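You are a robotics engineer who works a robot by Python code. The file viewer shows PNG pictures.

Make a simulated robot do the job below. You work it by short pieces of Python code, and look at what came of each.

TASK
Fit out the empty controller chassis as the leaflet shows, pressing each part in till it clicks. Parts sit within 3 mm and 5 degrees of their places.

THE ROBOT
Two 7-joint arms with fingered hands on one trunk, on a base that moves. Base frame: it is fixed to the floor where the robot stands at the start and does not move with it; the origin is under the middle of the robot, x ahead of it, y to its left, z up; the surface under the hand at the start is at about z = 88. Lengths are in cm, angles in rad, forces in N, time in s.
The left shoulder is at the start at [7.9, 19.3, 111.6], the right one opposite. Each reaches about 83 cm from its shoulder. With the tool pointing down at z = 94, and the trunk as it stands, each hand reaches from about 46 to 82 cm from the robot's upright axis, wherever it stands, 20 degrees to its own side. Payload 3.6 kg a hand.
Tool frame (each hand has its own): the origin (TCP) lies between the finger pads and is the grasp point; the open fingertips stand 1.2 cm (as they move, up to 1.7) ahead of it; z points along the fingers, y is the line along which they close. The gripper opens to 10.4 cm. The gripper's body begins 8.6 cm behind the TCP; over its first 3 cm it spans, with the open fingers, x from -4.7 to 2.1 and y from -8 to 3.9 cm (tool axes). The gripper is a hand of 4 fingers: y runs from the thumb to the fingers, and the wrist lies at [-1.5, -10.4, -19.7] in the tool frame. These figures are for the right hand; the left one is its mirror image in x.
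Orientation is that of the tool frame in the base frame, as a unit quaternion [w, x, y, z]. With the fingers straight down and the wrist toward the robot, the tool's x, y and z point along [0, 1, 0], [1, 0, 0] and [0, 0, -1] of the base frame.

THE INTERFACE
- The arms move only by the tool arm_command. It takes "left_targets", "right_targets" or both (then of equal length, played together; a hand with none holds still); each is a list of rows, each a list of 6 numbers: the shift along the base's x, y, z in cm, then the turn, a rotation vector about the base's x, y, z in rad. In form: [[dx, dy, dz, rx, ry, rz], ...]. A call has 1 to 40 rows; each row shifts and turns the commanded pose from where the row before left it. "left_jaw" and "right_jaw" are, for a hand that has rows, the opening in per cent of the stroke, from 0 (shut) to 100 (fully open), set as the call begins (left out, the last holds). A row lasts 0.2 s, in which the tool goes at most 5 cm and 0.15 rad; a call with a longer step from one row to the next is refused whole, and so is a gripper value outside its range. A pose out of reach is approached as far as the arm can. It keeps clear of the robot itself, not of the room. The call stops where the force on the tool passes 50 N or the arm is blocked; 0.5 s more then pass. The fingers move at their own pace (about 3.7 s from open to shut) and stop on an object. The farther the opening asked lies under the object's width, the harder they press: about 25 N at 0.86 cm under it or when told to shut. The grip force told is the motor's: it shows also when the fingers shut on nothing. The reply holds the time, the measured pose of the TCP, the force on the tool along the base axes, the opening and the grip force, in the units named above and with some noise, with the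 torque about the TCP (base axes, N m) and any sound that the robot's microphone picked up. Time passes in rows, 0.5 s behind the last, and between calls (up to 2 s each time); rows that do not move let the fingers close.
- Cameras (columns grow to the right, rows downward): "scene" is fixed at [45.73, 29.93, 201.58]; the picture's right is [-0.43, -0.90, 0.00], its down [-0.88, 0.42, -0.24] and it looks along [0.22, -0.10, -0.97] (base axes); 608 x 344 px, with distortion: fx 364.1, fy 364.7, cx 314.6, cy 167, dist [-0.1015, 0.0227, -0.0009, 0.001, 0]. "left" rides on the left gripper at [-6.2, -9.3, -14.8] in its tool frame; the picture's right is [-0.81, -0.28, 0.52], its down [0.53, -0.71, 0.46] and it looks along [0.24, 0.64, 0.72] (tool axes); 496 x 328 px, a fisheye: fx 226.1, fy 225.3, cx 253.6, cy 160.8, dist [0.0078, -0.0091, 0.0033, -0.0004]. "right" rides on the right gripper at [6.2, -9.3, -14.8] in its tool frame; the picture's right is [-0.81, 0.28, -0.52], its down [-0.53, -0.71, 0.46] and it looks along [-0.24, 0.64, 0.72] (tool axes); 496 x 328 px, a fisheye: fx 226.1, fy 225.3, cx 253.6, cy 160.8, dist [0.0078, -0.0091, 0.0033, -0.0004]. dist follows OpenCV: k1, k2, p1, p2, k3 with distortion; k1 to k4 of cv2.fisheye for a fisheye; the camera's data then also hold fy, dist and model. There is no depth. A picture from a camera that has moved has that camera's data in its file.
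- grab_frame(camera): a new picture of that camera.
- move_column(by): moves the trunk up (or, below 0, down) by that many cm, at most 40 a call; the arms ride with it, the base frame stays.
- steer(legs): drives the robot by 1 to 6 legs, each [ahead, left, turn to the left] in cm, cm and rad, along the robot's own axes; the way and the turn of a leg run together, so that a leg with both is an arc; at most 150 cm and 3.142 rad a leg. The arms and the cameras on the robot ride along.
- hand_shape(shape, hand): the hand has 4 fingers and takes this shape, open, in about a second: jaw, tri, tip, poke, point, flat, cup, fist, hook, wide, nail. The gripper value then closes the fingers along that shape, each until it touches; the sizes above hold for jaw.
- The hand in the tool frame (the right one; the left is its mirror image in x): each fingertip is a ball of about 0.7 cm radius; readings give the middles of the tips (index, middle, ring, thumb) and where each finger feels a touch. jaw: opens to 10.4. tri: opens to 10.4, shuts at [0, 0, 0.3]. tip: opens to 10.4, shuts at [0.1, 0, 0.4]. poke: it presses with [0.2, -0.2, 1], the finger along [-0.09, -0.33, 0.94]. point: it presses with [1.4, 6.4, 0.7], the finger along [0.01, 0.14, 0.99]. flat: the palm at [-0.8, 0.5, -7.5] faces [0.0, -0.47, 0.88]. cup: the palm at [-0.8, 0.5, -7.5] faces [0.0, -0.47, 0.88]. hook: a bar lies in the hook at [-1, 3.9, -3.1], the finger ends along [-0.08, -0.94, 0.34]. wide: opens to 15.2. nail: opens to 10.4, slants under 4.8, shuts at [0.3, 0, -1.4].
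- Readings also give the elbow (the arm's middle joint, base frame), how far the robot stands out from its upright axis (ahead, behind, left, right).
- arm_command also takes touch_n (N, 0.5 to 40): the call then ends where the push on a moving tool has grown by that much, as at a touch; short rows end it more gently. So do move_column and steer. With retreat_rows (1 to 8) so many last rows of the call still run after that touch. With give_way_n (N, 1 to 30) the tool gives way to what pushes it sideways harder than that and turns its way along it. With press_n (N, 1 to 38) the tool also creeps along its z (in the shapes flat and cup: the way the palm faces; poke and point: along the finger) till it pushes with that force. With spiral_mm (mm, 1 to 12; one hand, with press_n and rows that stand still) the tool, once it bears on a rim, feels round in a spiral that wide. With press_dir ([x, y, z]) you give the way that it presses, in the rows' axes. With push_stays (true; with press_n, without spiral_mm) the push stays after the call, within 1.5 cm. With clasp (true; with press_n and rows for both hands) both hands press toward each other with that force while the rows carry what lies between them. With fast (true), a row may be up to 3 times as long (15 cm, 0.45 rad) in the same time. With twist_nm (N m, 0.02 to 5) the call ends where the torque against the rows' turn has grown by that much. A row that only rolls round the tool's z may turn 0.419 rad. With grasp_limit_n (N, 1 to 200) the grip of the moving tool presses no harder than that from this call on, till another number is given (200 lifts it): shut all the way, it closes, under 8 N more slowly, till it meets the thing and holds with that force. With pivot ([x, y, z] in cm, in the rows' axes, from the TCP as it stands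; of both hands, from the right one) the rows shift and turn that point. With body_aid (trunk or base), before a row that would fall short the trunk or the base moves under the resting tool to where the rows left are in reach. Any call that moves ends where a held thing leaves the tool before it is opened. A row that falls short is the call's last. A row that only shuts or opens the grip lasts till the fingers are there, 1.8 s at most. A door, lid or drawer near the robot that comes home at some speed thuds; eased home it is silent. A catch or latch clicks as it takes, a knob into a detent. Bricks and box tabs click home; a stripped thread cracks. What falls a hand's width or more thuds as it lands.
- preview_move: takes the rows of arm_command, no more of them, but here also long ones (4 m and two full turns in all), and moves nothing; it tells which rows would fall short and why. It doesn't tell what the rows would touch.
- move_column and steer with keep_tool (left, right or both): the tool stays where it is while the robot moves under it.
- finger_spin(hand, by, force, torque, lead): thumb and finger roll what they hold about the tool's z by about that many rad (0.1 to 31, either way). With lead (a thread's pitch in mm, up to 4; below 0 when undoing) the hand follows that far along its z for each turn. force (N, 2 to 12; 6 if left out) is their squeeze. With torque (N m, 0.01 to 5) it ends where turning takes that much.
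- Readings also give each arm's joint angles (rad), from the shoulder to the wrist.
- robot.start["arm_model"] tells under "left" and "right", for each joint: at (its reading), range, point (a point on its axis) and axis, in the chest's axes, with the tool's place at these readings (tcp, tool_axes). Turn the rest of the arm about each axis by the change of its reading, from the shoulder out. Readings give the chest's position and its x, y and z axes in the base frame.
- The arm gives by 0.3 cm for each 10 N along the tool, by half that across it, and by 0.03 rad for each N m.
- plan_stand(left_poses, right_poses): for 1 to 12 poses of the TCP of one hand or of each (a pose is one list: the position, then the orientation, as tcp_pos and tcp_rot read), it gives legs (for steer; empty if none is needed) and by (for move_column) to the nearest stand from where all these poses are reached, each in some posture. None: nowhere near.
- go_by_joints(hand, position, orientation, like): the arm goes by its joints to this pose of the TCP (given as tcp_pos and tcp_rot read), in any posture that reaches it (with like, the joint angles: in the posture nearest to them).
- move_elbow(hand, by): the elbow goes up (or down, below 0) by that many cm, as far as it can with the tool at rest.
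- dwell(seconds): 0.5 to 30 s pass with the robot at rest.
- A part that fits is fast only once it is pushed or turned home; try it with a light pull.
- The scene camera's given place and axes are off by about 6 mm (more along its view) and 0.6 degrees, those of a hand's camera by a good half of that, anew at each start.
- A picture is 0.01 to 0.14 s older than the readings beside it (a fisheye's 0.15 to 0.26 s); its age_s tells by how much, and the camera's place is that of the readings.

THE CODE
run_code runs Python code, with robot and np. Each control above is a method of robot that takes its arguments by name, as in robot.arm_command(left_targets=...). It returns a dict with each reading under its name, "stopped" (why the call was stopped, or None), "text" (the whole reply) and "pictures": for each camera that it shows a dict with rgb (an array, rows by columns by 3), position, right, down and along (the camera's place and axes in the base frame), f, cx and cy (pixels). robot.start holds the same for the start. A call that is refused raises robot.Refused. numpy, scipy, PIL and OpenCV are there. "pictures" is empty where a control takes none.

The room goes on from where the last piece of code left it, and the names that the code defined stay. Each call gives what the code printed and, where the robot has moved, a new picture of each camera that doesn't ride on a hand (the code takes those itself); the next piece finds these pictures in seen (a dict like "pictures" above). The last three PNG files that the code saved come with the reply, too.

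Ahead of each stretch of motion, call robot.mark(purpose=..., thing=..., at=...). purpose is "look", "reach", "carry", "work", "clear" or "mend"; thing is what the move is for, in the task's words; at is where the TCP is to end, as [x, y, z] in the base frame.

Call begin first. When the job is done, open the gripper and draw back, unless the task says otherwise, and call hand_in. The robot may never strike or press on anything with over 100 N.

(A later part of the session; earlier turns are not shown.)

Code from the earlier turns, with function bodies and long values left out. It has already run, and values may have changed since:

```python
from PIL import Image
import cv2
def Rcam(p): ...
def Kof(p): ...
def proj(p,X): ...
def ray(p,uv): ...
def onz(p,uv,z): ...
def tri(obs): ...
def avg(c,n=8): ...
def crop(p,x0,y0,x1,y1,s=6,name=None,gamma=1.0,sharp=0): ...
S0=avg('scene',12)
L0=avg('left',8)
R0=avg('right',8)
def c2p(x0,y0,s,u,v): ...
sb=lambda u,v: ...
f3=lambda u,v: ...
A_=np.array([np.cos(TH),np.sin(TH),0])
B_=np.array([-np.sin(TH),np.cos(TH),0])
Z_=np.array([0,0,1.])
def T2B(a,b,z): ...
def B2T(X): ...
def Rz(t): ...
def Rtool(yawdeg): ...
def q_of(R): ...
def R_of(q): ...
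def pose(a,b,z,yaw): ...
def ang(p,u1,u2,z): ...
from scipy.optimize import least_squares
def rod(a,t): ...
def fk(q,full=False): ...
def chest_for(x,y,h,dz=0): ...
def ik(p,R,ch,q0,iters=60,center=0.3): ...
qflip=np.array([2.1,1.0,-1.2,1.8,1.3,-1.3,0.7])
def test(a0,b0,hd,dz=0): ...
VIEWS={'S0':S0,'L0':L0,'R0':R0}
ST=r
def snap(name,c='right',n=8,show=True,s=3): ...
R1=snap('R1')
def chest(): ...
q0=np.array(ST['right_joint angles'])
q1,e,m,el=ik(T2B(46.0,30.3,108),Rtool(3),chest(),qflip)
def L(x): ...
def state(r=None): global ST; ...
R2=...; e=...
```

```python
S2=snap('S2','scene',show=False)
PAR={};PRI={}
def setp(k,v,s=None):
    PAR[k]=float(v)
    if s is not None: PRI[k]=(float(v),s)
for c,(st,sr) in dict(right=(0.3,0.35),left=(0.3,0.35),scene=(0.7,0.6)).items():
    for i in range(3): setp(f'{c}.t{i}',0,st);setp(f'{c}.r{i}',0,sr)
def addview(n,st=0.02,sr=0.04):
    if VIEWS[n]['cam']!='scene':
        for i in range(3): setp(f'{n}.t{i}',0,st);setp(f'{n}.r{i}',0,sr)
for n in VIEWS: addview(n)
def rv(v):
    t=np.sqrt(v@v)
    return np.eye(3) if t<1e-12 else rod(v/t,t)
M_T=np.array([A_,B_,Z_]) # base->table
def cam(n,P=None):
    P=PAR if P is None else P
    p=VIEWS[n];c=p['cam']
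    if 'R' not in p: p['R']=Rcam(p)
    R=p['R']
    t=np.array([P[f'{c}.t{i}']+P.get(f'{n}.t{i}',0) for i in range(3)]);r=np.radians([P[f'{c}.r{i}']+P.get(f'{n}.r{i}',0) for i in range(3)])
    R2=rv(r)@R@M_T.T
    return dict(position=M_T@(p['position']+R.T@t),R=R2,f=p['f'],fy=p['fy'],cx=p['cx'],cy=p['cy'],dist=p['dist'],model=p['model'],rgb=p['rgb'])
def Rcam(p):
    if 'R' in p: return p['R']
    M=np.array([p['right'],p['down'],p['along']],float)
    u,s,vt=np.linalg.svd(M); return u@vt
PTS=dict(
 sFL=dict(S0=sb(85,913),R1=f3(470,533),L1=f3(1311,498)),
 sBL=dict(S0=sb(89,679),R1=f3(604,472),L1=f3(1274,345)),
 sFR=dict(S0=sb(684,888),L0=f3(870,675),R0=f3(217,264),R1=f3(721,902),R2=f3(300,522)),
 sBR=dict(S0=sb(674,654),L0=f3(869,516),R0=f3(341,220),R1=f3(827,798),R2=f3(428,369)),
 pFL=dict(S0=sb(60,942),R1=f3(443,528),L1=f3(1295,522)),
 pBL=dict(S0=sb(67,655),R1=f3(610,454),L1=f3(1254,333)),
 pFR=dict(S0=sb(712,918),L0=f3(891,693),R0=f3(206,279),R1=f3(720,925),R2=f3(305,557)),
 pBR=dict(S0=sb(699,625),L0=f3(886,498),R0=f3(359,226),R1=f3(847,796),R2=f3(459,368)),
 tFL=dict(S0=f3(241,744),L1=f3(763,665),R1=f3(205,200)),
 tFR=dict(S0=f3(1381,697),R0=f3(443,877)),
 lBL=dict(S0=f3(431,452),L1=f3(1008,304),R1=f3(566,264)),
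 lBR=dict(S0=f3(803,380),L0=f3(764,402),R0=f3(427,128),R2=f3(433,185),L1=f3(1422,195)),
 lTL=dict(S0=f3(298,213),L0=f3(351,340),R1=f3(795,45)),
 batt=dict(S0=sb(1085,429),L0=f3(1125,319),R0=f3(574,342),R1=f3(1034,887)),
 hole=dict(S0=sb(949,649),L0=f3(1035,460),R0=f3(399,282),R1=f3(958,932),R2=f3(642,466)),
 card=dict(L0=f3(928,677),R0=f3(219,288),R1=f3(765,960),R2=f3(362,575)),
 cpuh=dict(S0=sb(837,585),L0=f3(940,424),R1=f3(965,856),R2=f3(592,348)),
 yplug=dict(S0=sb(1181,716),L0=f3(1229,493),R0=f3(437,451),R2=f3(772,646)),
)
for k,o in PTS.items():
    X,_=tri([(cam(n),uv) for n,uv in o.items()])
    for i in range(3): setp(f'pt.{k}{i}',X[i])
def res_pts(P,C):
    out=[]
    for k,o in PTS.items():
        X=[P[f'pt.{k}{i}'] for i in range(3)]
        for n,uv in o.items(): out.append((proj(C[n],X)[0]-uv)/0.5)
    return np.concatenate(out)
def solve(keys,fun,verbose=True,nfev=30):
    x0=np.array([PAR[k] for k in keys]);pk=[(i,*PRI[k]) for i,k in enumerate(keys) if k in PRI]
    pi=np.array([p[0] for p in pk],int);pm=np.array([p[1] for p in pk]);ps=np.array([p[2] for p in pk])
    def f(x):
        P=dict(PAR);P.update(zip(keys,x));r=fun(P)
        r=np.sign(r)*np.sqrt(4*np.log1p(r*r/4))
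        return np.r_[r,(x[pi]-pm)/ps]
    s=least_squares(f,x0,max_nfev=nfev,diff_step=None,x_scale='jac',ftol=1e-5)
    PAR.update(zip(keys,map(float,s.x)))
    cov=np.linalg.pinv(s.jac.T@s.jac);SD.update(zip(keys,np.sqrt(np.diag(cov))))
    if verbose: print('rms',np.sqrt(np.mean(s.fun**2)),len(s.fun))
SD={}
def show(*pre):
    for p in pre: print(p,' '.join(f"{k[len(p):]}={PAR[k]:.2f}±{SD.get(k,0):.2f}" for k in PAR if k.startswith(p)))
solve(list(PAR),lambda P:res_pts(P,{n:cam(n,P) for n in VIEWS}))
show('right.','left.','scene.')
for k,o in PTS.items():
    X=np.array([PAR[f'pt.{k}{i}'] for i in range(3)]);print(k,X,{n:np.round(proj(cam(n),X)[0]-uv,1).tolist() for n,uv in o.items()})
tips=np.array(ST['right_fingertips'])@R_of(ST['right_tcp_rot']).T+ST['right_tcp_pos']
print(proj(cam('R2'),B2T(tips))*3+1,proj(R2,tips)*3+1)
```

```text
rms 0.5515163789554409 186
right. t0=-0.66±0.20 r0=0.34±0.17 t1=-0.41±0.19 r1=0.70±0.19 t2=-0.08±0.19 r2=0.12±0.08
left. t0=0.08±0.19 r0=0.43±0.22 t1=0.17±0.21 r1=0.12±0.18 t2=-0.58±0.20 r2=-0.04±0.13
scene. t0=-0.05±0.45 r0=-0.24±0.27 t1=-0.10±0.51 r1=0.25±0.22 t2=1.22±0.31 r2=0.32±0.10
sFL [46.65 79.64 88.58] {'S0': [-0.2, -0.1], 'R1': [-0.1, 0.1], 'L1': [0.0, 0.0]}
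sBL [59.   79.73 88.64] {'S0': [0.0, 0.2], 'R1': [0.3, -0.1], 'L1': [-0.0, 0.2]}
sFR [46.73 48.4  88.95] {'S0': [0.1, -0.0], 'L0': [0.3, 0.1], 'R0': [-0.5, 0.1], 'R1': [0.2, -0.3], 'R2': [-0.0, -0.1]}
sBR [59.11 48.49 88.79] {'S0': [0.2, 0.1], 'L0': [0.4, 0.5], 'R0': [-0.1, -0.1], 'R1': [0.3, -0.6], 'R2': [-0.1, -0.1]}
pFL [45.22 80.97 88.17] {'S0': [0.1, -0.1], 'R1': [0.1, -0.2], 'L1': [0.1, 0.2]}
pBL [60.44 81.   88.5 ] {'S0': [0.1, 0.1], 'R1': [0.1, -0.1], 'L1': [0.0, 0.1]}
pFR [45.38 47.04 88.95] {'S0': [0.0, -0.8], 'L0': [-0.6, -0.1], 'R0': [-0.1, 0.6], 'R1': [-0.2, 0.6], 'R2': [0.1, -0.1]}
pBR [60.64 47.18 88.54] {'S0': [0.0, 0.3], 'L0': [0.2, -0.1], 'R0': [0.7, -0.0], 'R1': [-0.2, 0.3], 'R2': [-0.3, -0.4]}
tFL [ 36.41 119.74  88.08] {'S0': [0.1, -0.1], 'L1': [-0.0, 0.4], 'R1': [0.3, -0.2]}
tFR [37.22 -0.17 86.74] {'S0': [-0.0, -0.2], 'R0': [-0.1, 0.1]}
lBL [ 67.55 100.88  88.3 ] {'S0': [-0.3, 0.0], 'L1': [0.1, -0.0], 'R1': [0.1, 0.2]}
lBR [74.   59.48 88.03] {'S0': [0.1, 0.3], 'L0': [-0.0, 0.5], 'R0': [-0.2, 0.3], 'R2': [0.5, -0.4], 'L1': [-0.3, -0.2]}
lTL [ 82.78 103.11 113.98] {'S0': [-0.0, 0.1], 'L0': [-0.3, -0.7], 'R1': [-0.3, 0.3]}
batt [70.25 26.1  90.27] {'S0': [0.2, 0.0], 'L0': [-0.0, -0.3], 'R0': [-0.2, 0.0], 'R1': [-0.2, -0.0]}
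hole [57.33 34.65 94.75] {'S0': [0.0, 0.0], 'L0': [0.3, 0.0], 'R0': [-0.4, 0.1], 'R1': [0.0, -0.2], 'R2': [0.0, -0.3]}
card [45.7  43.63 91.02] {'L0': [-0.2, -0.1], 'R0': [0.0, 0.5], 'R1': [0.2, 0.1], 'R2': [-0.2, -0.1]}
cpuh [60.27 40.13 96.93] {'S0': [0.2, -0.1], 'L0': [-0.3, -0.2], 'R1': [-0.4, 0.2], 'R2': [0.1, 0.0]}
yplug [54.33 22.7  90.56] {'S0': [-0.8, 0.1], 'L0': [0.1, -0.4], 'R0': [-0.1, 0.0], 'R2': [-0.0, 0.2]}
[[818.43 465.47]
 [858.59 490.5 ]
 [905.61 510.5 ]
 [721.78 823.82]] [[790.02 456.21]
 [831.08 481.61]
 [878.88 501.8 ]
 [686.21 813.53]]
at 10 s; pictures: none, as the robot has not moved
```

```python
crop(R2,150,95,310,295,7,'a.png',gamma=0.6,sharp=0.5)
crop(R2,0,30,160,215,8,'b.png',gamma=0.6,sharp=0.5)
crop(R1,140,140,290,320,8,'c.png',gamma=0.6,sharp=0.5)
```

```text
at 10 s; pictures: a.png, b.png, c.png
```

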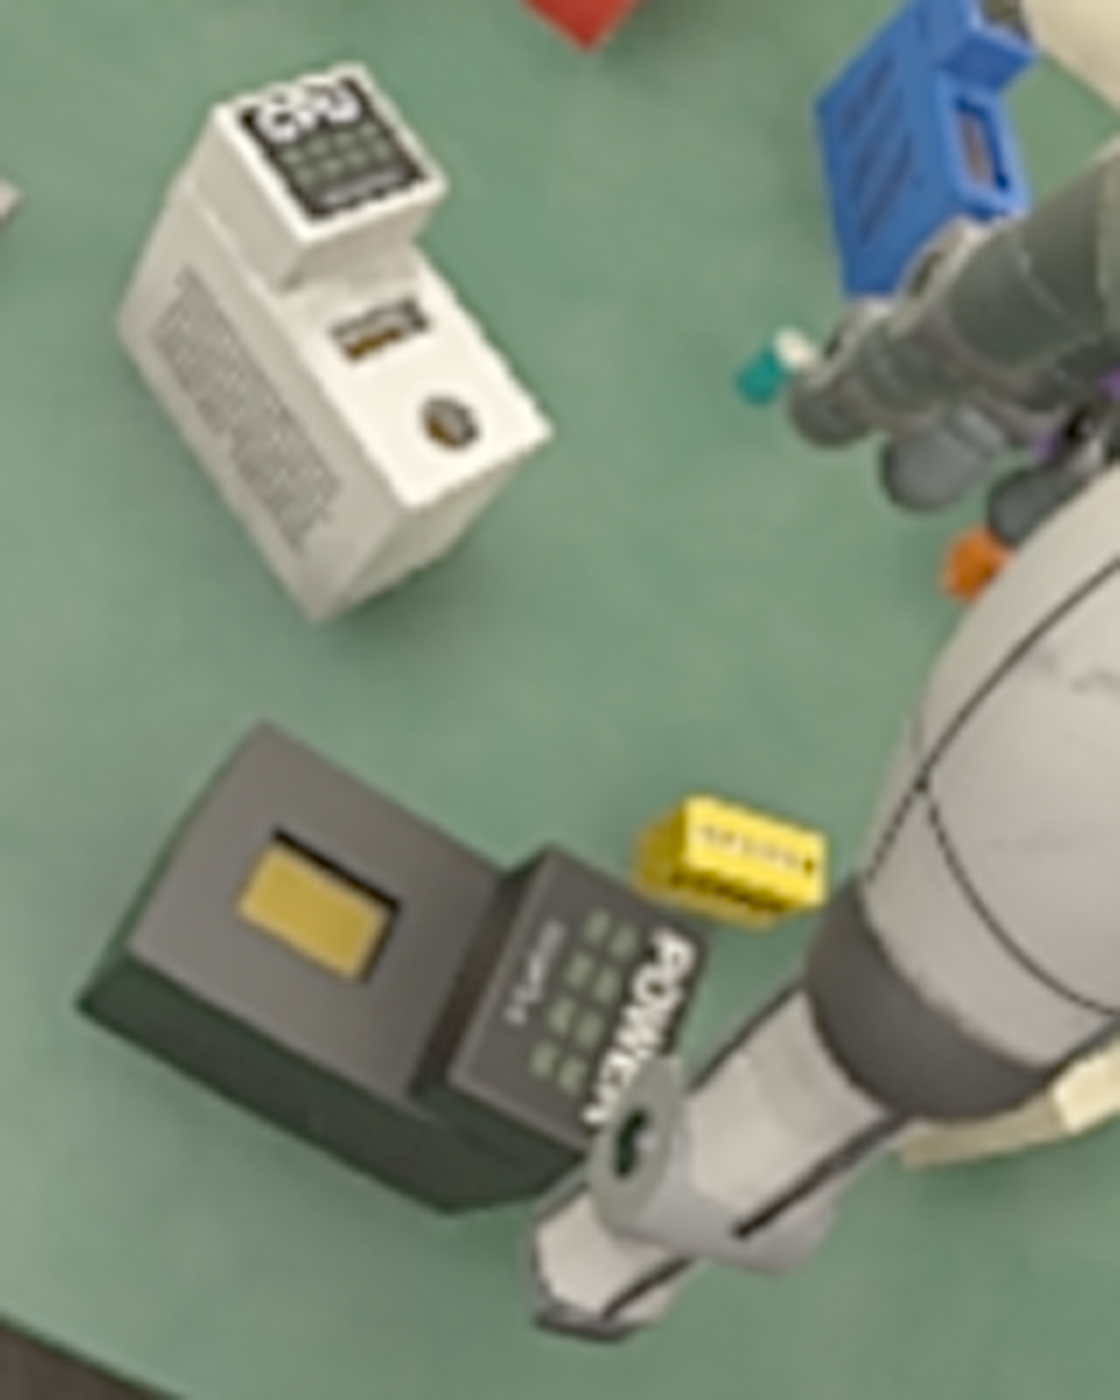

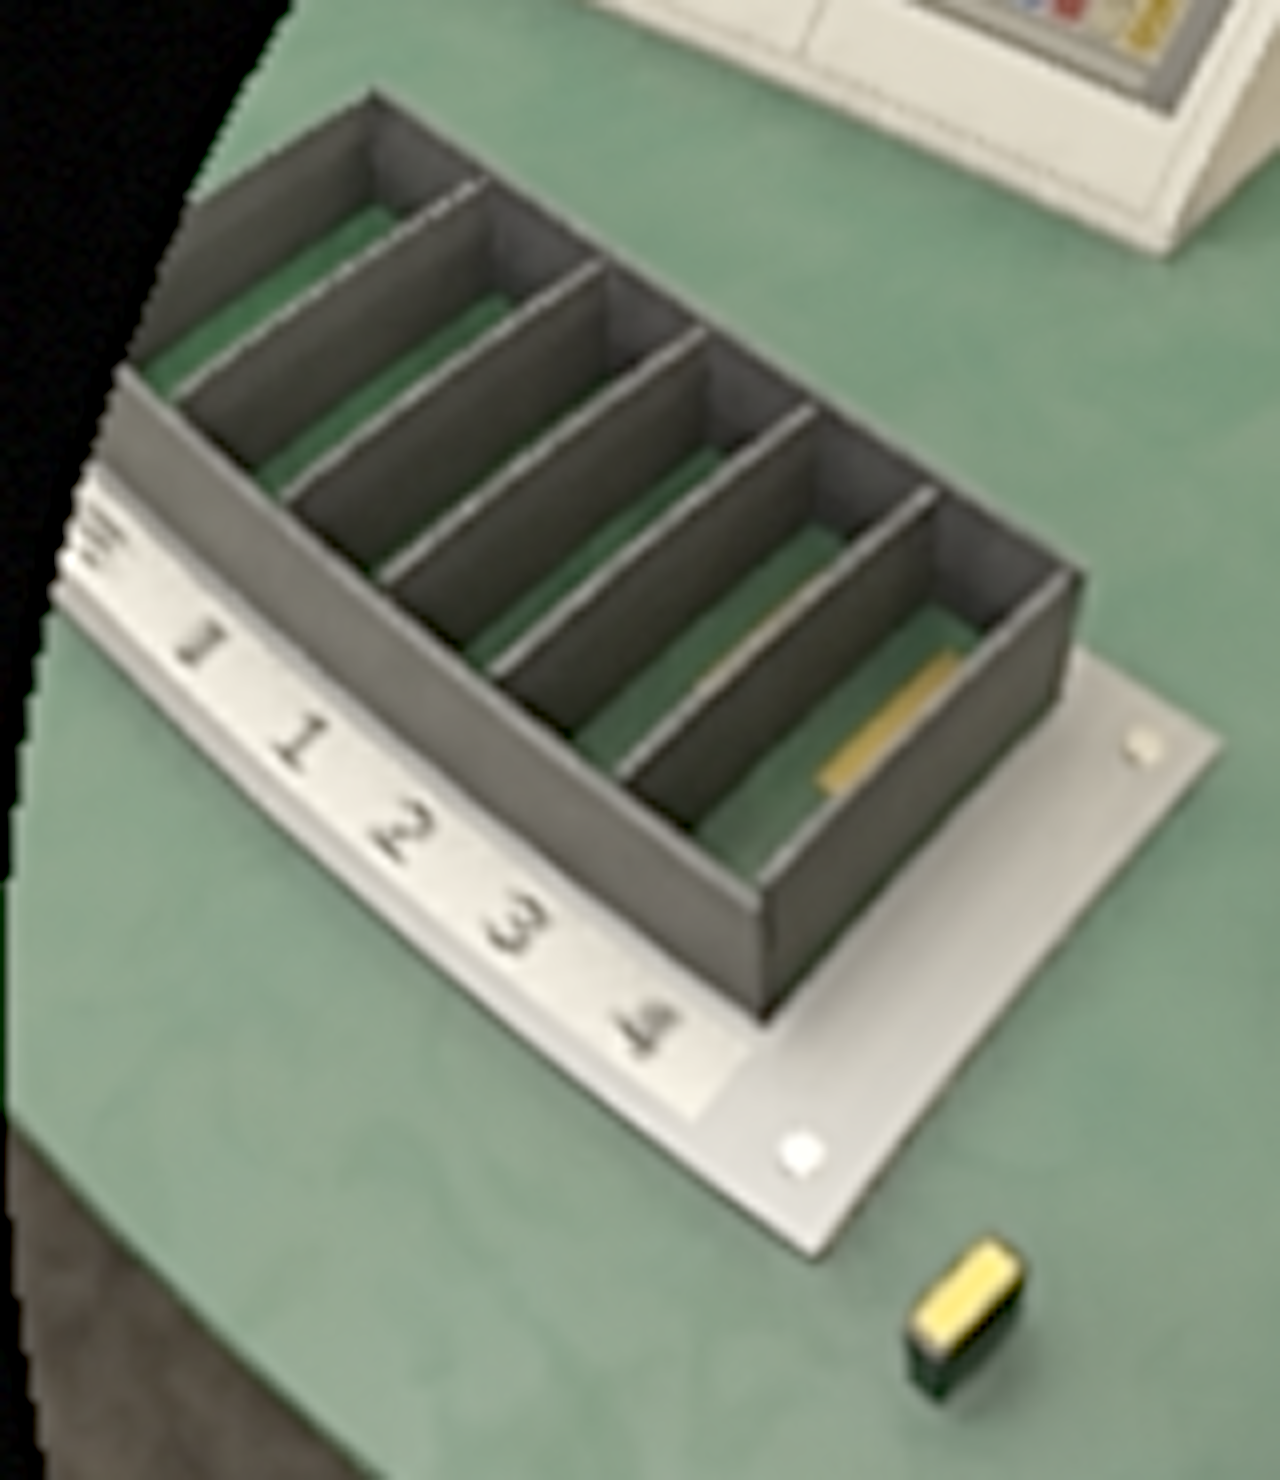

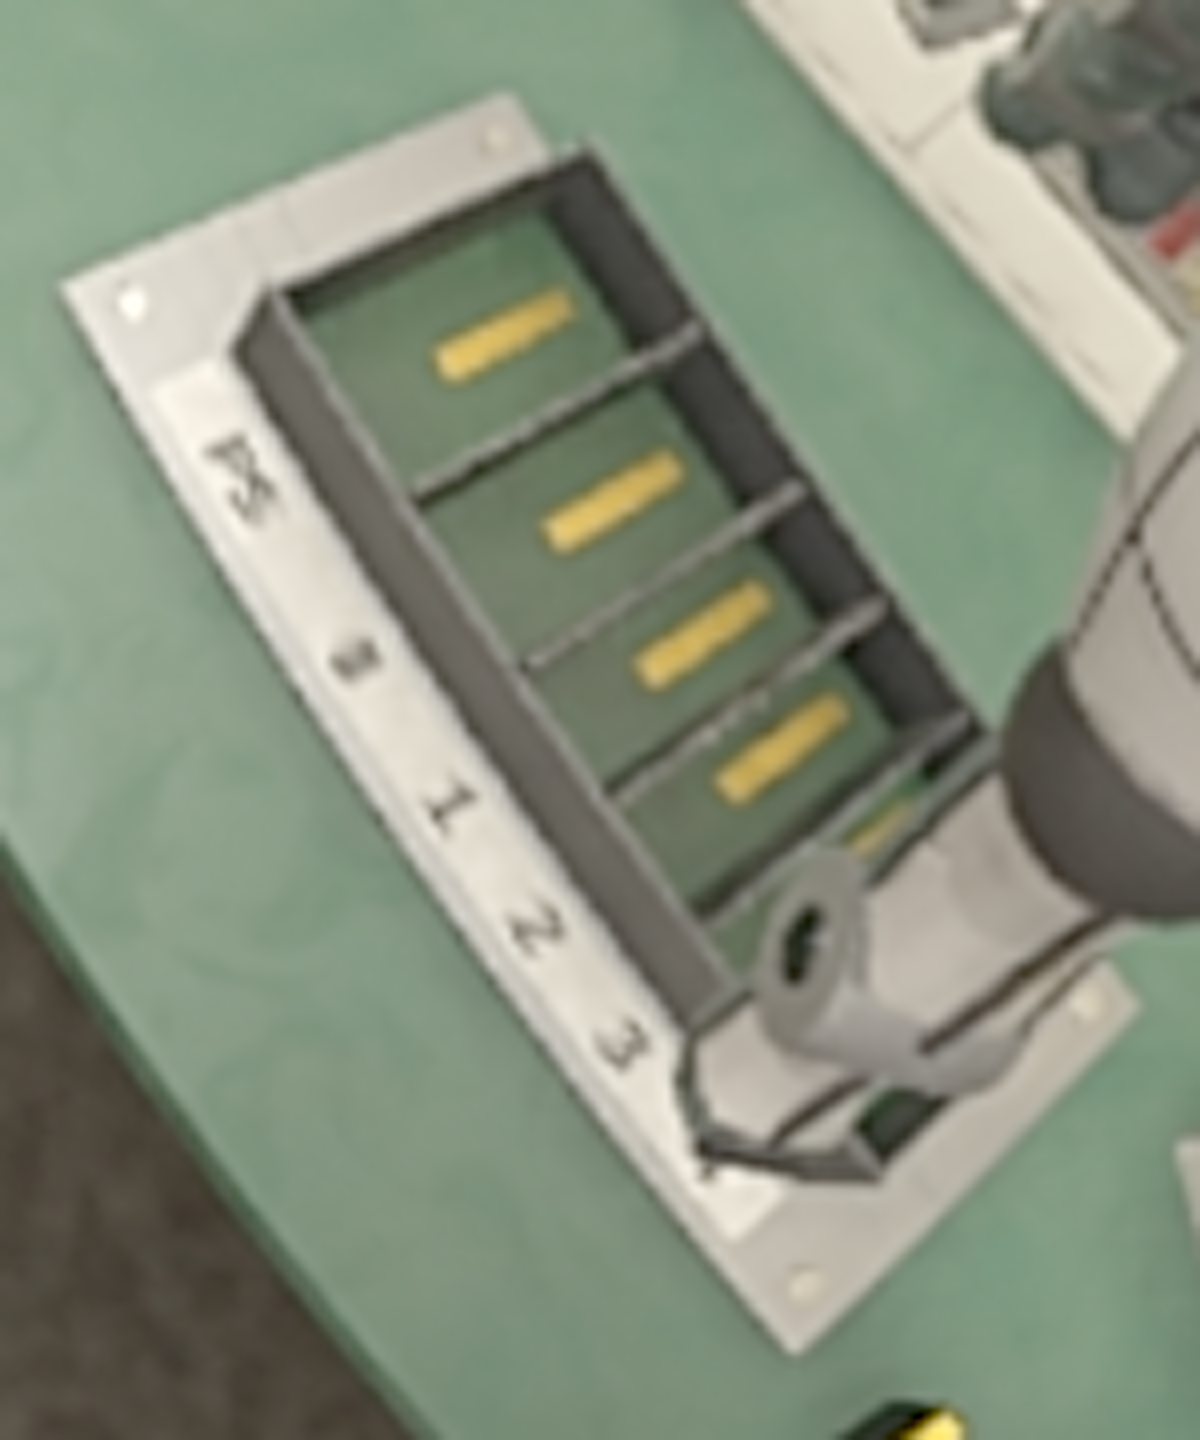

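```python
ca=lambda u,v:c2p(150,95,7,u,v); cb=lambda u,v:c2p(0,30,8,u,v); cc=lambda u,v:c2p(140,140,8,u,v)
C={n:cam(n) for n in VIEWS}
print('ps top',onz(C['R2'],[ca(262,718),ca(130,945),ca(410,1098),ca(508,875)],94.7),'bot',onz(C['R2'],[ca(75,1005),ca(447,1217)],88))
print('ps head',onz(C['R2'],[ca(552,843),ca(448,1075),ca(712,930)],96.9),'sock',onz(C['R2'],[ca(280,826),ca(236,908),ca(362,984),ca(403,903)],94.7))
print('cpu top',onz(C['R2'],[ca(412,505),ca(553,431),ca(178,185)],94.7),'bot',onz(C['R2'],[ca(315,622),ca(118,325)],88))
print('cpu head',onz(C['R2'],[ca(216,108),ca(360,62),ca(448,187),ca(300,248)],96.9),'sock',onz(C['R2'],[ca(329,331),ca(414,293),ca(434,322),ca(352,364)],94.7))
print('cage FR top',tri([(C['R2'],cb(762,905)),(C['R1'],cc(878,1180))]),'BL',tri([(C['R2'],cb(374,88)),(C['R1'],cc(590,140))]),'FR bot',tri([(C['R2'],cb(764,1028)),(C['R1'],cc(697,1165))]))
print('div',onz(C['R2'],[cb(170,410),cb(278,500),cb(375,588),cb(485,678),cb(612,782),cb(757,895),cb(1075,568)],92.5))
print('gold',onz(C['S0'],[sb(186,741),sb(290,737),sb(374,733),sb(447,729),sb(519,725),sb(592,723),sb(186,696),sb(186,787)],88.7))
for n,(u1,u2) in dict(yel=(sb(678,348),sb(705,198)),red=(sb(862,244),sb(872,93)),blue=(sb(1150,280),sb(1090,143)),pur=(sb(1264,300),sb(1277,150))).items():
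    p1=onz(C['S0'],u1,94.7);p2=onz(C['S0'],u2,96.9);d=(p2-p1)[:2];l=np.linalg.norm(d);print(n,p1[:2]+d/l*4.9,np.degrees(np.arctan2(d[1],d[0])),l)
print(onz(C['S0'],[sb(1405,712)],94.7),onz(C['S0'],[sb(1422,697)],96.7),onz(C['S0'],[sb(1181,716),sb(1268,452),sb(1399,456),sb(1439,298)],90.6))
crop(S2,285,60,450,205,10,'a.png',gamma=0.7,sharp=0.3)
crop(R0,120,25,290,220,8,'b.png',gamma=0.7,sharp=0.5)
```

```text
ps top [[48.92 35.05 94.7 ]
 [43.68 35.23 94.7 ]
 [43.63 29.42 94.7 ]
 [48.63 29.33 94.7 ]] bot [[43.61 35.23 88.  ]
 [43.18 25.7  88.  ]]
ps head [[48.67 29.41 96.9 ]
 [43.73 29.56 96.9 ]
 [48.68 25.78 96.9 ]] sock [[47.17 33.79 94.7 ]
 [45.31 33.83 94.7 ]
 [45.19 31.11 94.7 ]
 [47.03 31.03 94.7 ]]
cpu top [[54.96 34.46 94.7 ]
 [58.73 32.45 94.7 ]
 [58.81 42.7  94.7 ]] bot [[54.92 34.53 88.  ]
 [59.2  42.89 88.  ]]
cpu head [[59.41 42.73 96.9 ]
 [63.06 40.89 96.9 ]
 [61.24 37.51 96.9 ]
 [57.41 39.39 96.9 ]] sock [[57.68 37.97 94.7 ]
 [59.93 36.82 94.7 ]
 [59.53 36.08 94.7 ]
 [57.25 37.14 94.7 ]]
cage FR top (array([48.67, 50.68, 92.96]), [array([-0.4,  0.6]), array([ 0.5, -0.3])]) BL (array([58.78, 77.18, 93.23]), [array([-0.,  0.]), array([ 0., -0.])]) FR bot (array([48.48, 51.83, 85.81]), [array([-3. ,  4.5]), array([ 3.5, -2.3])])
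div [[48.97 71.89 92.5 ]
 [49.14 67.03 92.5 ]
 [49.1  63.03 92.5 ]
 [49.14 59.17 92.5 ]
 [49.12 55.17 92.5 ]
 [49.09 51.13 92.5 ]
 [59.38 51.21 92.5 ]]
gold [[55.49 74.41 88.7 ]
 [55.5  68.88 88.7 ]
 [55.54 64.43 88.7 ]
 [55.6  60.58 88.7 ]
 [55.67 56.8  88.7 ]
 [55.62 52.96 88.7 ]
 [57.92 74.46 88.7 ]
 [53.03 74.35 88.7 ]]
yel [78.74 46.57] -12.979420164852534 7.569460322227808
red [84.3  37.29] -6.283244865011986 7.65951276265843
blue [81.33 24.74] 22.883154609501105 7.489334859682568
pur [80.34 16.28] -7.568246602935771 7.580917983892392
[53.18 12.03 94.7 ] [53.47 11.73 96.7 ] [[54.33 22.47 90.6 ]
 [68.48 16.51 90.6 ]
 [68.    9.45 90.6 ]
 [77.01  6.13 90.6 ]]
at 10 s; pictures: a.png, b.png
```

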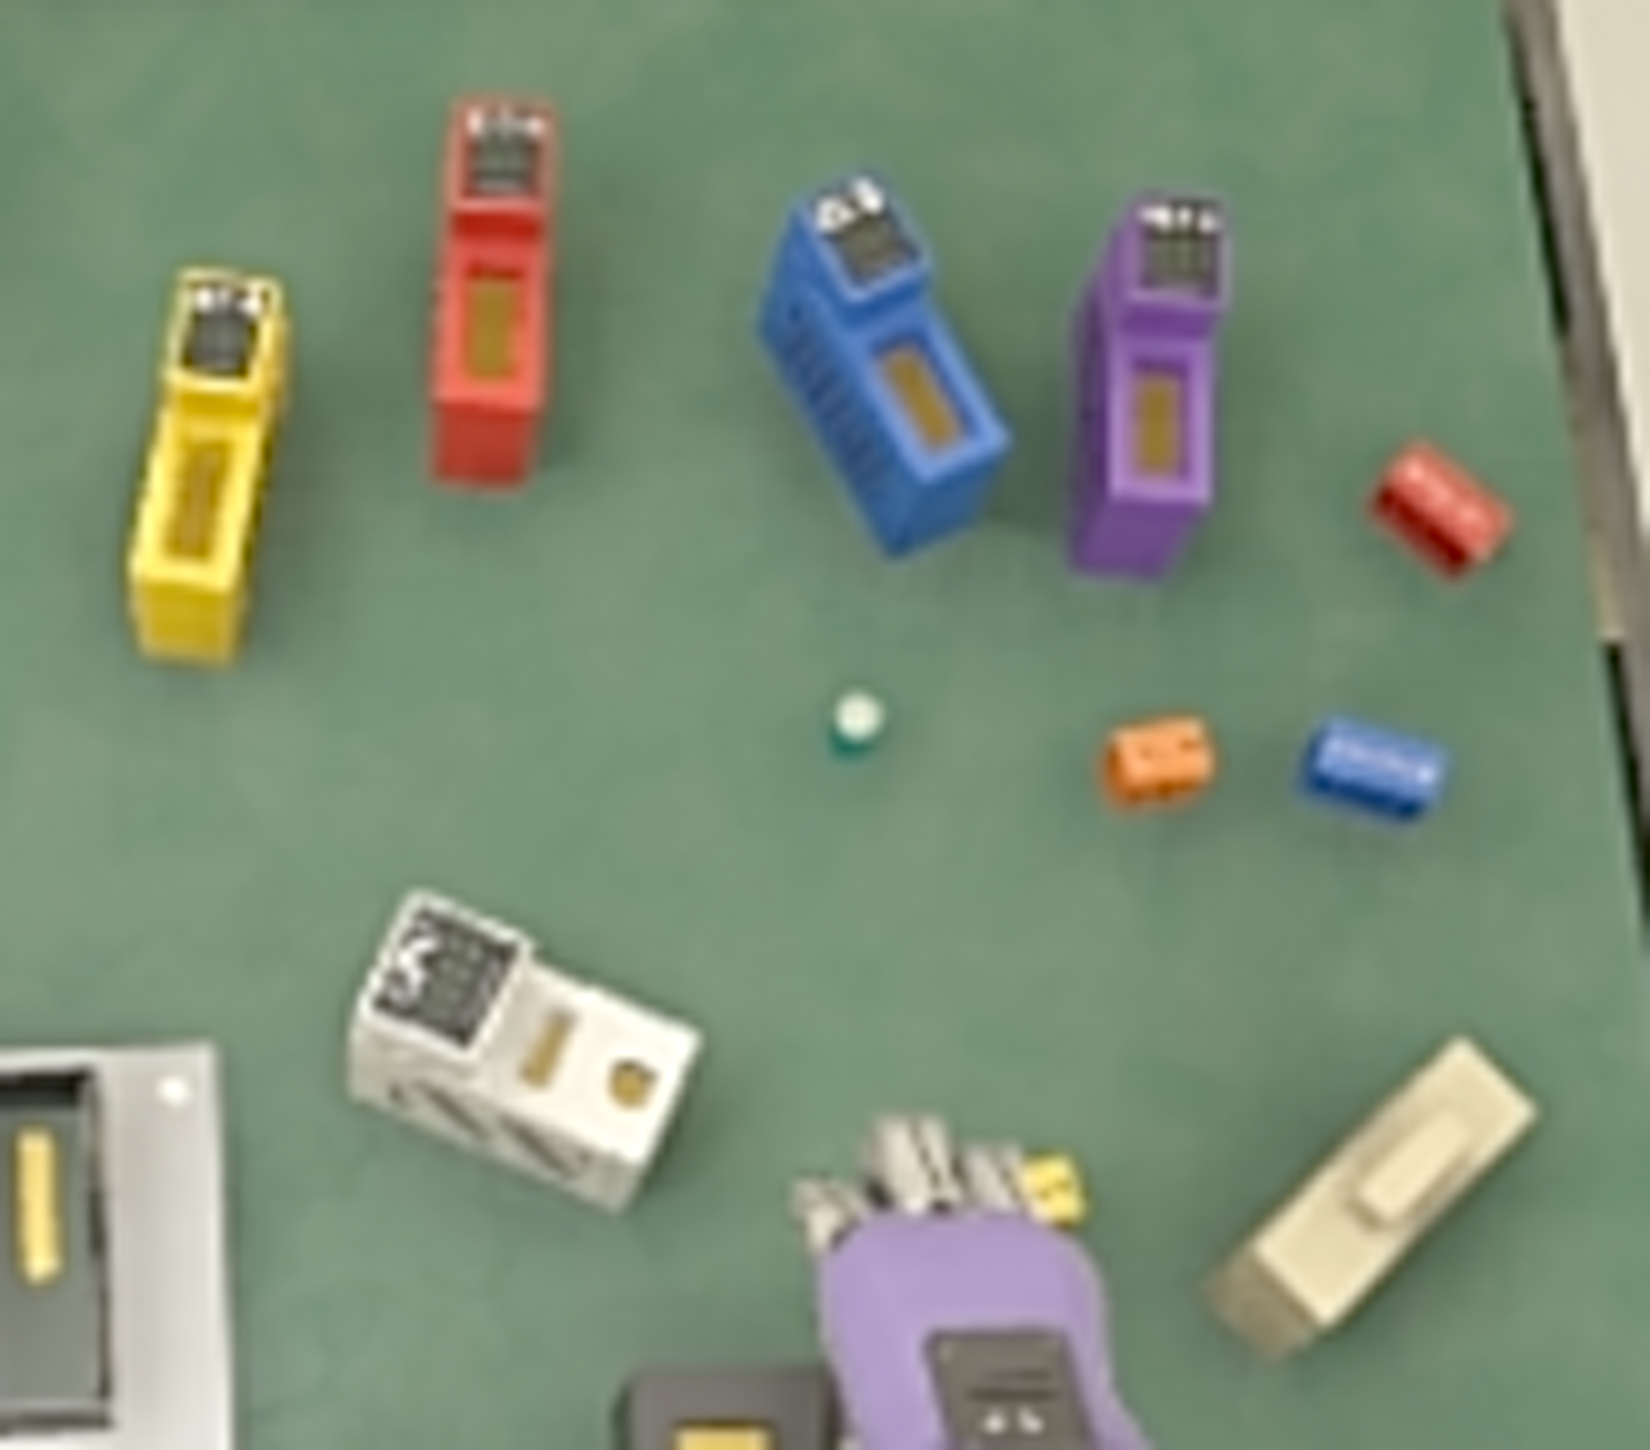

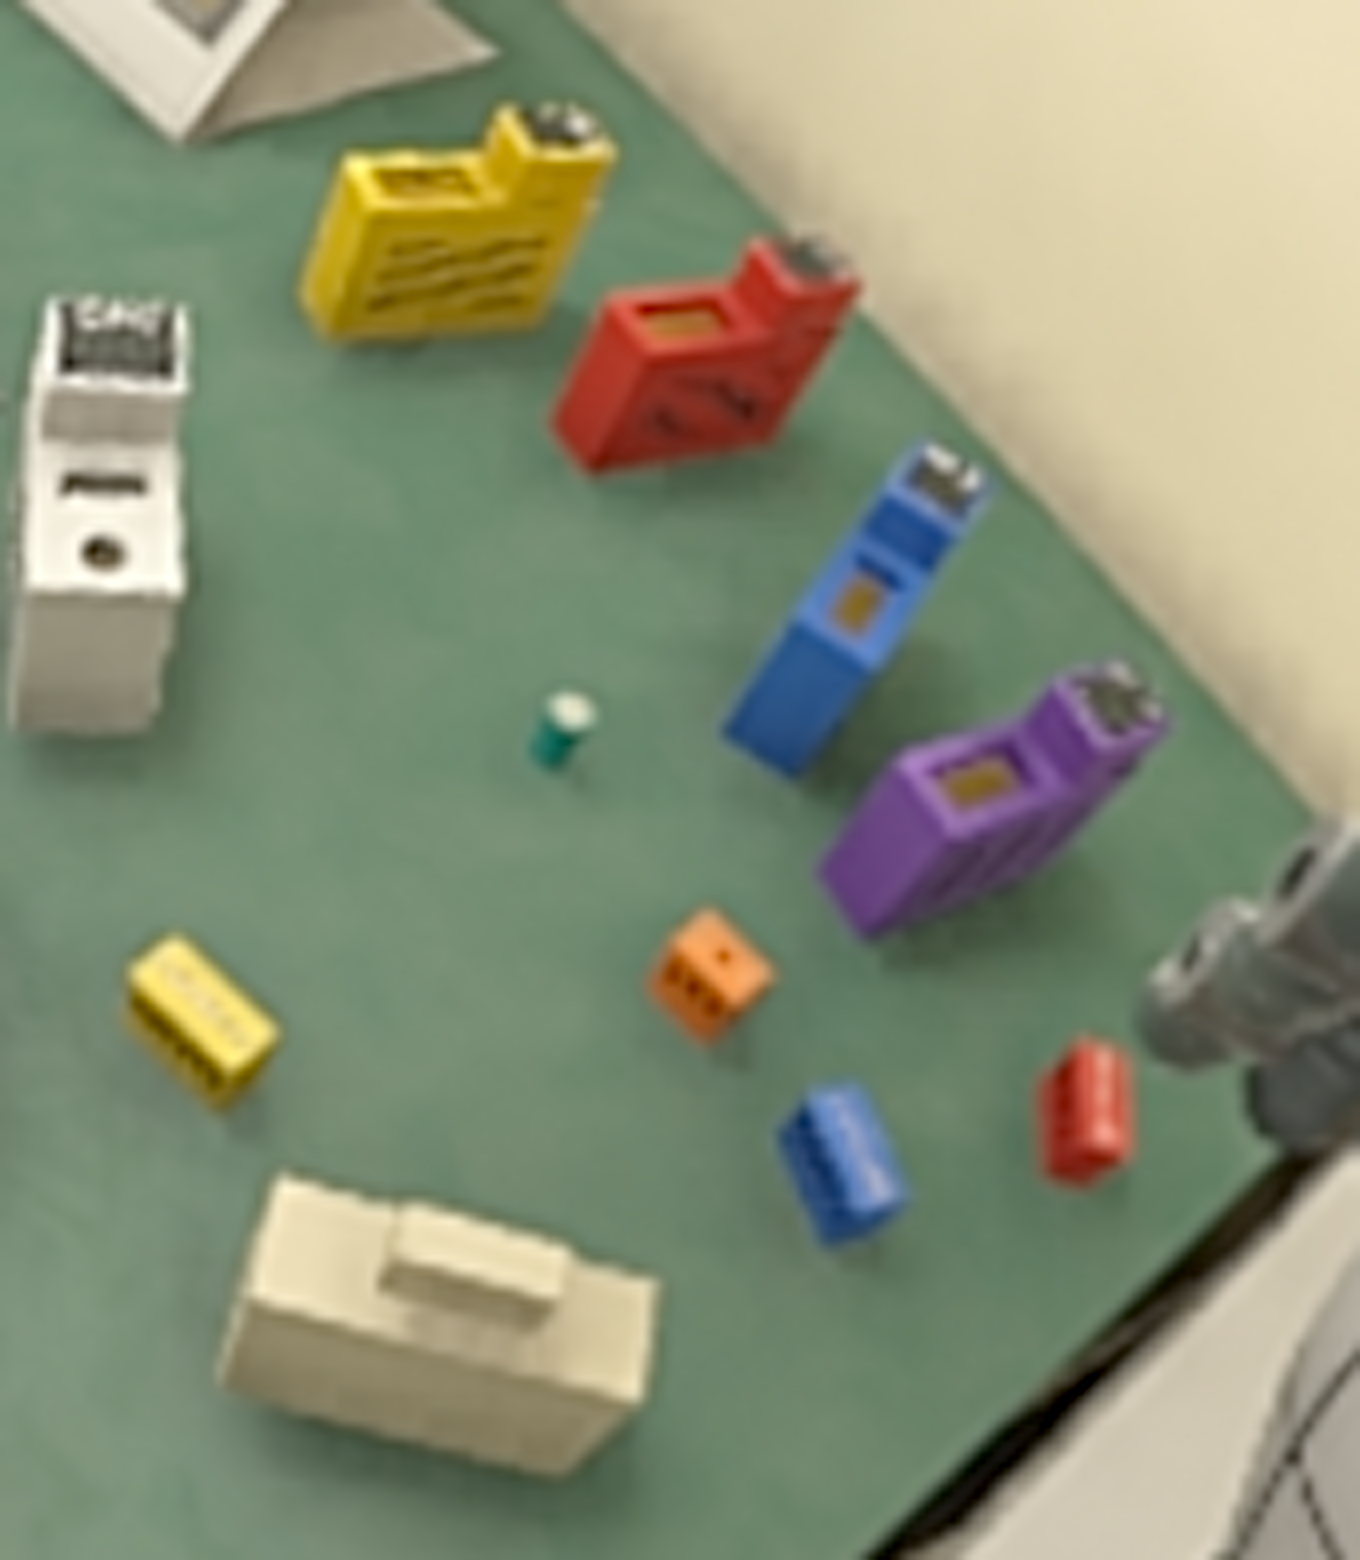

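```python
D=dict(zt=88.0,L=9.6,H=6.6,HH=8.9,hx0=1.0,hx1=4.65,hin=0.12,Wps=5.3,Wcpu=4.3,Wio=3.1,sx=-2.0,sLio=4.0,sWio=1.8,sxps=-2.0,sLps=2.8,sWps=1.9,
 cx=-0.55,cL=0.9,cW=2.5,bx=-3.2,br=0.7,fH=6.6,fhL=4.0,fhW=1.2,fHH=8.5,pL=3.8,pW=1.6,pH=2.6,oL=2.6,oW=1.7,oH=2.6,kL=2.3,kW=0.75,kH=2.9,btr=0.6,btH=2.4,
 plx0=-8.4,plx1=6.8,plY=17.0,plH=0.6,cX=5.2,cY=13.4,cH=5.0,wt=0.3,d1=7.7,d2=2.85,dp=3.95,fz=0.8,g0=10.45,g1=5.2,g2=0.7,gx0=-0.7,gx1=4.2,gw=0.45)
for k,v in D.items(): setp('D.'+k,v,0.5)
def rect(x0,x1,y0,y1,z,k='e'):
    c=[(x0,y0,z),(x1,y0,z),(x1,y1,z),(x0,y1,z)]
    return [(c[i],c[(i+1)%4],k) for i in range(4)]
def boxe(b,top=True,bot=True,vert=True):
    x0,x1,y0,y1,z0,z1=b;o=[]
    if top:o+=rect(x0,x1,y0,y1,z1)
    if bot:o+=rect(x0,x1,y0,y1,z0)
    if vert:o+=[((x,y,z0),(x,y,z1),'e') for x in (x0,x1) for y in (y0,y1)]
    return o
def circ(x,y,z,r,n=12,k='c'):
    t=np.arange(n+1)*2*np.pi/n;r=r/np.cos(np.pi/n)
    return [((x+r*np.cos(t[i]),y+r*np.sin(t[i]),z),(x+r*np.cos(t[i+1]),y+r*np.sin(t[i+1]),z),k) for i in range(n)]
def geom(o,P):
    d=lambda k:P['D.'+k]
    if o in('ps','cpu','yel','red','blue','pur'):
        W=d({'ps':'Wps','cpu':'Wcpu'}.get(o,'Wio'))/2
        b=[-d('L')/2,d('L')/2,-W,W,0,d('H')];h=[d('hx0'),d('hx1'),-W+d('hin'),W-d('hin'),d('H'),d('HH')]
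        ln=boxe(b)+boxe(h,bot=False)+[((h[0],h[2],h[4]),(h[0],h[3],h[4]),'e')]
        if o=='ps': ln+=rect(d('sxps')-d('sLps')/2,d('sxps')+d('sLps')/2,-d('sWps')/2,d('sWps')/2,d('H'),'s')
        elif o=='cpu': ln+=rect(d('cx')-d('cL')/2,d('cx')+d('cL')/2,-d('cW')/2,d('cW')/2,d('H'),'s')+circ(d('bx'),0,d('H'),d('br'))
        else: ln+=rect(d('sx')-d('sLio')/2,d('sx')+d('sLio')/2,-d('sWio')/2,d('sWio')/2,d('H'),'s')
        return [b,h],ln
    if o=='fil':
        b=[-d('L')/2,d('L')/2,-d('Wio')/2,d('Wio')/2,0,d('fH')];h=[-d('fhL')/2,d('fhL')/2,-d('fhW')/2,d('fhW')/2,d('fH'),d('fHH')]
        return [b,h],boxe(b)+boxe(h)
    if o in('yp','bp','rp','op','card'):
        k={'op':'o','card':'k'}.get(o,'p');b=[-d(k+'L')/2,d(k+'L')/2,-d(k+'W')/2,d(k+'W')/2,0,d(k+'H')]
        return [b],boxe(b)
    if o=='bat':
        r=d('btr');return [[-r*.75,r*.75,-r*.75,r*.75,0,d('btH')]],circ(0,0,0,r)+circ(0,0,d('btH'),r)
    if o=='ch':
        X,Y,H,w,z0=d('cX'),d('cY'),d('cH'),d('wt'),d('plH')
        pl=[d('plx0'),d('plx1'),-d('plY'),d('plY'),0,z0]
        dv=[d('d1')]+[d('d2')-i*d('dp') for i in range(4)]
        bx=[pl,[-X,-X+w,-Y,Y,z0,H],[X-w,X,-Y,Y,z0,H],[-X,X,-Y,-Y+w,z0,H],[-X,X,Y-w,Y,z0,H]]+[[-X,X,y-w/2,y+w/2,z0,H] for y in dv]
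        ln=boxe(pl,bot=False,vert=False)+boxe([-X,X,-Y,Y,z0,H],top=False)
        ln+=[((-X+1,y,H),(X-1,y,H),'r') for y in dv]+rect(-X,X,-Y,Y,H,'n')
        for y in [d('g0'),d('g1')]+[d('g2')-i*d('dp') for i in range(4)]: ln+=rect(d('gx0'),d('gx1'),y-d('gw'),y+d('gw'),d('fz'),'g')
        return bx,ln
def newpose(k,a,b,yaw):
    setp(k+'.a',a,2);setp(k+'.b',b,2);setp(k+'.yaw',yaw,10)
def getpose(k,P=None,n=None):
    P=PAR if P is None else P
    R=rv(np.radians([P.get(k+'.rx',0),P.get(k+'.ry',0),0]))@rod(Z_,np.radians(P[k+'.yaw']))
    t=np.array([P[k+'.a'],P[k+'.b'],P['D.zt']+P.get(k+'.z',0)])
    if k in HELD:
        R0_,t0_=HELD[k];R1_,t1_=VIEWS[n]['tool'] if isinstance(n,str) else n
        Q=R1_@R0_.T;return Q@R,Q@(t-t0_)+t1_
    return R,t
HELD={}
for k,v in dict(ch=(53.8,64.0,-0.3),ps=(46.1,30.4,-91.5),cpu=(58.95,37.7,62.5),yel=(78.7,46.6,-13),red=(84.3,37.3,-6.3),blue=(81.3,24.8,22.9),pur=(80.3,16.4,-7.6),fil=(53.3,12.0,-49),
   yp=(54.3,22.6,-82),op=(68.5,16.6,-83.5),bp=(68,9.5,76),rp=(77,6.2,43),card=(45.7,43.63,0),bat=(70.25,26.1,0)).items(): newpose(k+'0',*v)
NOW={k:k+'0' for k in ['ch','ps','cpu','yel','red','blue','pur','fil','yp','op','bp','rp','card','bat']}
for n in VIEWS: VIEWS[n]['objs']=dict(NOW)
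def mkmask(n,polys,s=3):
    m=np.zeros(VIEWS[n]['rgb'].shape[:2],np.uint8)
    for pl in polys: cv2.fillPoly(m,[np.round(np.array(pl)/s).astype(np.int32)],1)
    if VIEWS[n]['model']=='fisheye':
        yy,xx=np.mgrid[:m.shape[0],:m.shape[1]];m[np.hypot(xx-253.6,yy-160.8)>247]=1
    VIEWS[n]['mask']=cv2.dilate(m,np.ones((7,7),np.uint8))
RH_OPEN=[(1488,385),(1330,430),(1010,310),(950,320),(850,380),(785,450),(835,505),(880,530),(830,610),(795,700),(745,740),(700,750),(675,820),(685,860),(740,860),(810,830),(850,775),(1050,650),(1100,740),(1200,830),(1260,984),(1488,984)]
LH_OPEN=[(0,440),(60,405),(260,440),(530,325),(600,340),(700,410),(748,455),(700,515),(650,520),(700,600),(735,680),(810,740),(850,810),(820,845),(740,810),(660,755),(520,640),(400,780),(330,984),(0,984)]
for n in ['R0','R1','R2']: mkmask(n,[RH_OPEN])
for n in ['L0','L1']: mkmask(n,[LH_OPEN])
mkmask('S0',[[(925,575),(960,540),(1025,570),(1075,660),(1000,720),(945,640)]])
mkmask('S1',[[(612,590),(630,530),(680,525),(750,620),(880,570),(1100,570),(1140,640),(1100,750),(650,750)]])
mkmask('S2',[[(1090,530),(1130,510),(1175,525),(1200,600),(1200,700),(1100,700)]])
def world(n,P,only=None):
    o2={}
    for o,k in VIEWS[n]['objs'].items():
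        if only is not None and o not in only: continue
        R,t=getpose(k,P,n);bx,ln=geom(o,P)
        o2[o]=(R,t,bx,np.array([[l[0],l[1]] for l in ln],float)@R.T+t,[l[2] for l in ln])
    return o2
def visible(X,c,W):
    vis=np.ones(len(X),bool)
    for R,t,bx,_,_ in W.values():
        o=(c['position']-t)@R;dd=(X-t)@R-o;dd[np.abs(dd)<1e-9]=1e-9
        for b in bx:
            lo=np.array(b[0::2])+0.01;hi=np.array(b[1::2])-0.01
            t1=(lo-o)/dd;t2=(hi-o)/dd;tn=np.minimum(t1,t2).max(1);tf=np.maximum(t1,t2).min(1)
            vis&=~((tn<tf)&(tn<1)&(tf>0))
    return vis
def samples(n,step=3.0):
    c=cam(n);W=world(n,PAR);S=[];X=[];X2=[]
    for o,(R,t,bx,ln,kinds) in W.items():
        for i,(l,k) in enumerate(zip(ln,kinds)):
            u=proj(c,l);le=np.linalg.norm(u[1]-u[0]);m=max(1,min(60,int((le-3)/step)+1))
            for s in (0.5+(np.arange(m)-(m-1)/2)*max(le-3,0)/m/max(le,1e-6)):
                S.append((o,i,s,k));X.append(l[0]+(l[1]-l[0])*s);X2.append(l[0]+(l[1]-l[0])*(s+0.01))
    X=np.array(X);uv=proj(c,X);tg=proj(c,X2)-uv;tg/=np.linalg.norm(tg,axis=1)[:,None]+1e-12
    h,w=c['rgb'].shape[:2];ok=(uv[:,0]>4)&(uv[:,0]<w-5)&(uv[:,1]>4)&(uv[:,1]<h-5)&visible(X,c,W)
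    idx=np.where(ok)[0];m=VIEWS[n].get('mask')
    if m is not None: idx=idx[m[np.round(uv[idx,1]).astype(int),np.round(uv[idx,0]).astype(int)]==0]
    return [S[i] for i in idx],uv[idx],tg[idx],np.linalg.norm(X[idx]-c['position'],axis=1)/c['f']
from scipy.ndimage import map_coordinates
OBS={}
def detect(n,rng=2.0,thr=4):
    S,uv,tg,sc=samples(n);nr=np.c_[-tg[:,1],tg[:,0]];im=VIEWS[n]['rgb']
    ds=np.arange(-rng-2,rng+2.01,0.25);al=np.array([-1.5,-.5,.5,1.5])
    g=uv[:,None,None,:]+ds[None,:,None,None]*nr[:,None,None,:]+al[None,None,:,None]*tg[:,None,None,:]
    pr=np.stack([map_coordinates(im[...,c],[g[...,1],g[...,0]],order=3,mode='nearest').mean(2) for c in range(3)],-1)
    ge=np.zeros(pr.shape[:2]);ge[:,2:-2]=np.linalg.norm(pr[:,4:]-pr[:,:-4],axis=2)
    lu=pr[...,0]*.5+pr[...,2]*.5;gr=np.zeros(pr.shape[:2]);gr[:,6:-6]=lu[:,6:-6]-(lu[:,12:]+lu[:,:-12])/2
    out={}
    for j,(o,i,s,k) in enumerate(S):
        if k=='n' or (o,i) in VIEWS[n].get('skip',()): continue
        if k in'sc' and sc[j]>0.2 and o!='bat': continue
        if k=='r' and VIEWS[n]['cam']=='scene': continue
        dv=uv-uv[j];near=(np.abs(dv@tg[j])<2.5)&(np.abs(dv@nr[j])<(2.0 if k=='g' else 2.5))&(np.abs(tg@tg[j])>0.8)
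        if k!='c' and any(S[m][:2]!=(o,i) for m in np.where(near)[0]): continue
        f=gr[j] if k=='r' else ge[j]
        pk=[m for m in range(1,len(ds)-1) if abs(ds[m])<=rng and f[m]>=f[m-1] and f[m]>f[m+1] and f[m]>thr]
        if not pk: continue
        m=max(pk,key=lambda m:np.sqrt(f[m])*np.exp(-ds[m]**2/(2*(rng*.7)**2)))
        off=ds[m]+0.25*0.5*(f[m-1]-f[m+1])/(f[m-1]-2*f[m]+f[m+1])
        sig=np.hypot(0.45 if VIEWS[n]['cam']!='left' else 0.7,4/f[m])
        out.setdefault(o,[]).append([i,s,*(uv[j]+off*nr[j]),*nr[j],sig])
    OBS[n]={o:np.array(v) for o,v in out.items()}
def res_edges(P,views,objs=None):
    out=[];G={}
    for n in views:
        c=cam(n,P);Xs=[];As=[]
        for o,a in OBS[n].items():
            if objs is not None and o not in objs: continue
            if o not in G: G[o]=np.array([[l[0],l[1]] for l in geom(o,P)[1]],float)
            R,t=getpose(VIEWS[n]['objs'][o],P,n);l=G[o][a[:,0].astype(int)]
            Xs.append((l[:,0]+(l[:,1]-l[:,0])*a[:,1:2])@R.T+t);As.append(a)
        if not Xs: continue
        a=np.concatenate(As);out.append(((proj(c,np.concatenate(Xs))-a[:,2:4])*a[:,4:6]).sum(1)/a[:,6])
    return np.concatenate(out)
def overlay(n,box=None,s=6,name='a.png',gamma=0.7,obs=True):
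    p=VIEWS[n];box=box or (0,0,p['rgb'].shape[1],p['rgb'].shape[0]);a=np.ascontiguousarray(crop(p,*box,s,gamma=gamma,sharp=0.3))
    f=lambda u:tuple(np.round(((u-np.array(box[:2]))+0.5)*s-0.5).astype(int).tolist())
    S,uv,tg,_=samples(n,1.5)
    for u in uv: cv2.circle(a,f(u),1,(255,0,255),-1)
    if obs and n in OBS:
        for o,v in OBS[n].items():
            for u in v[:,2:4]: cv2.circle(a,f(u),2,(0,255,255),-1)
    Image.fromarray(a).save(name)
overlay('R2',(0,30,310,290),5,'a.png');overlay('R0',(35,0,290,220),6,'b.png');overlay('S2',(190,60,450,225),6,'c.png')
```

```text
at 10 s; pictures: a.png, b.png, c.png
```

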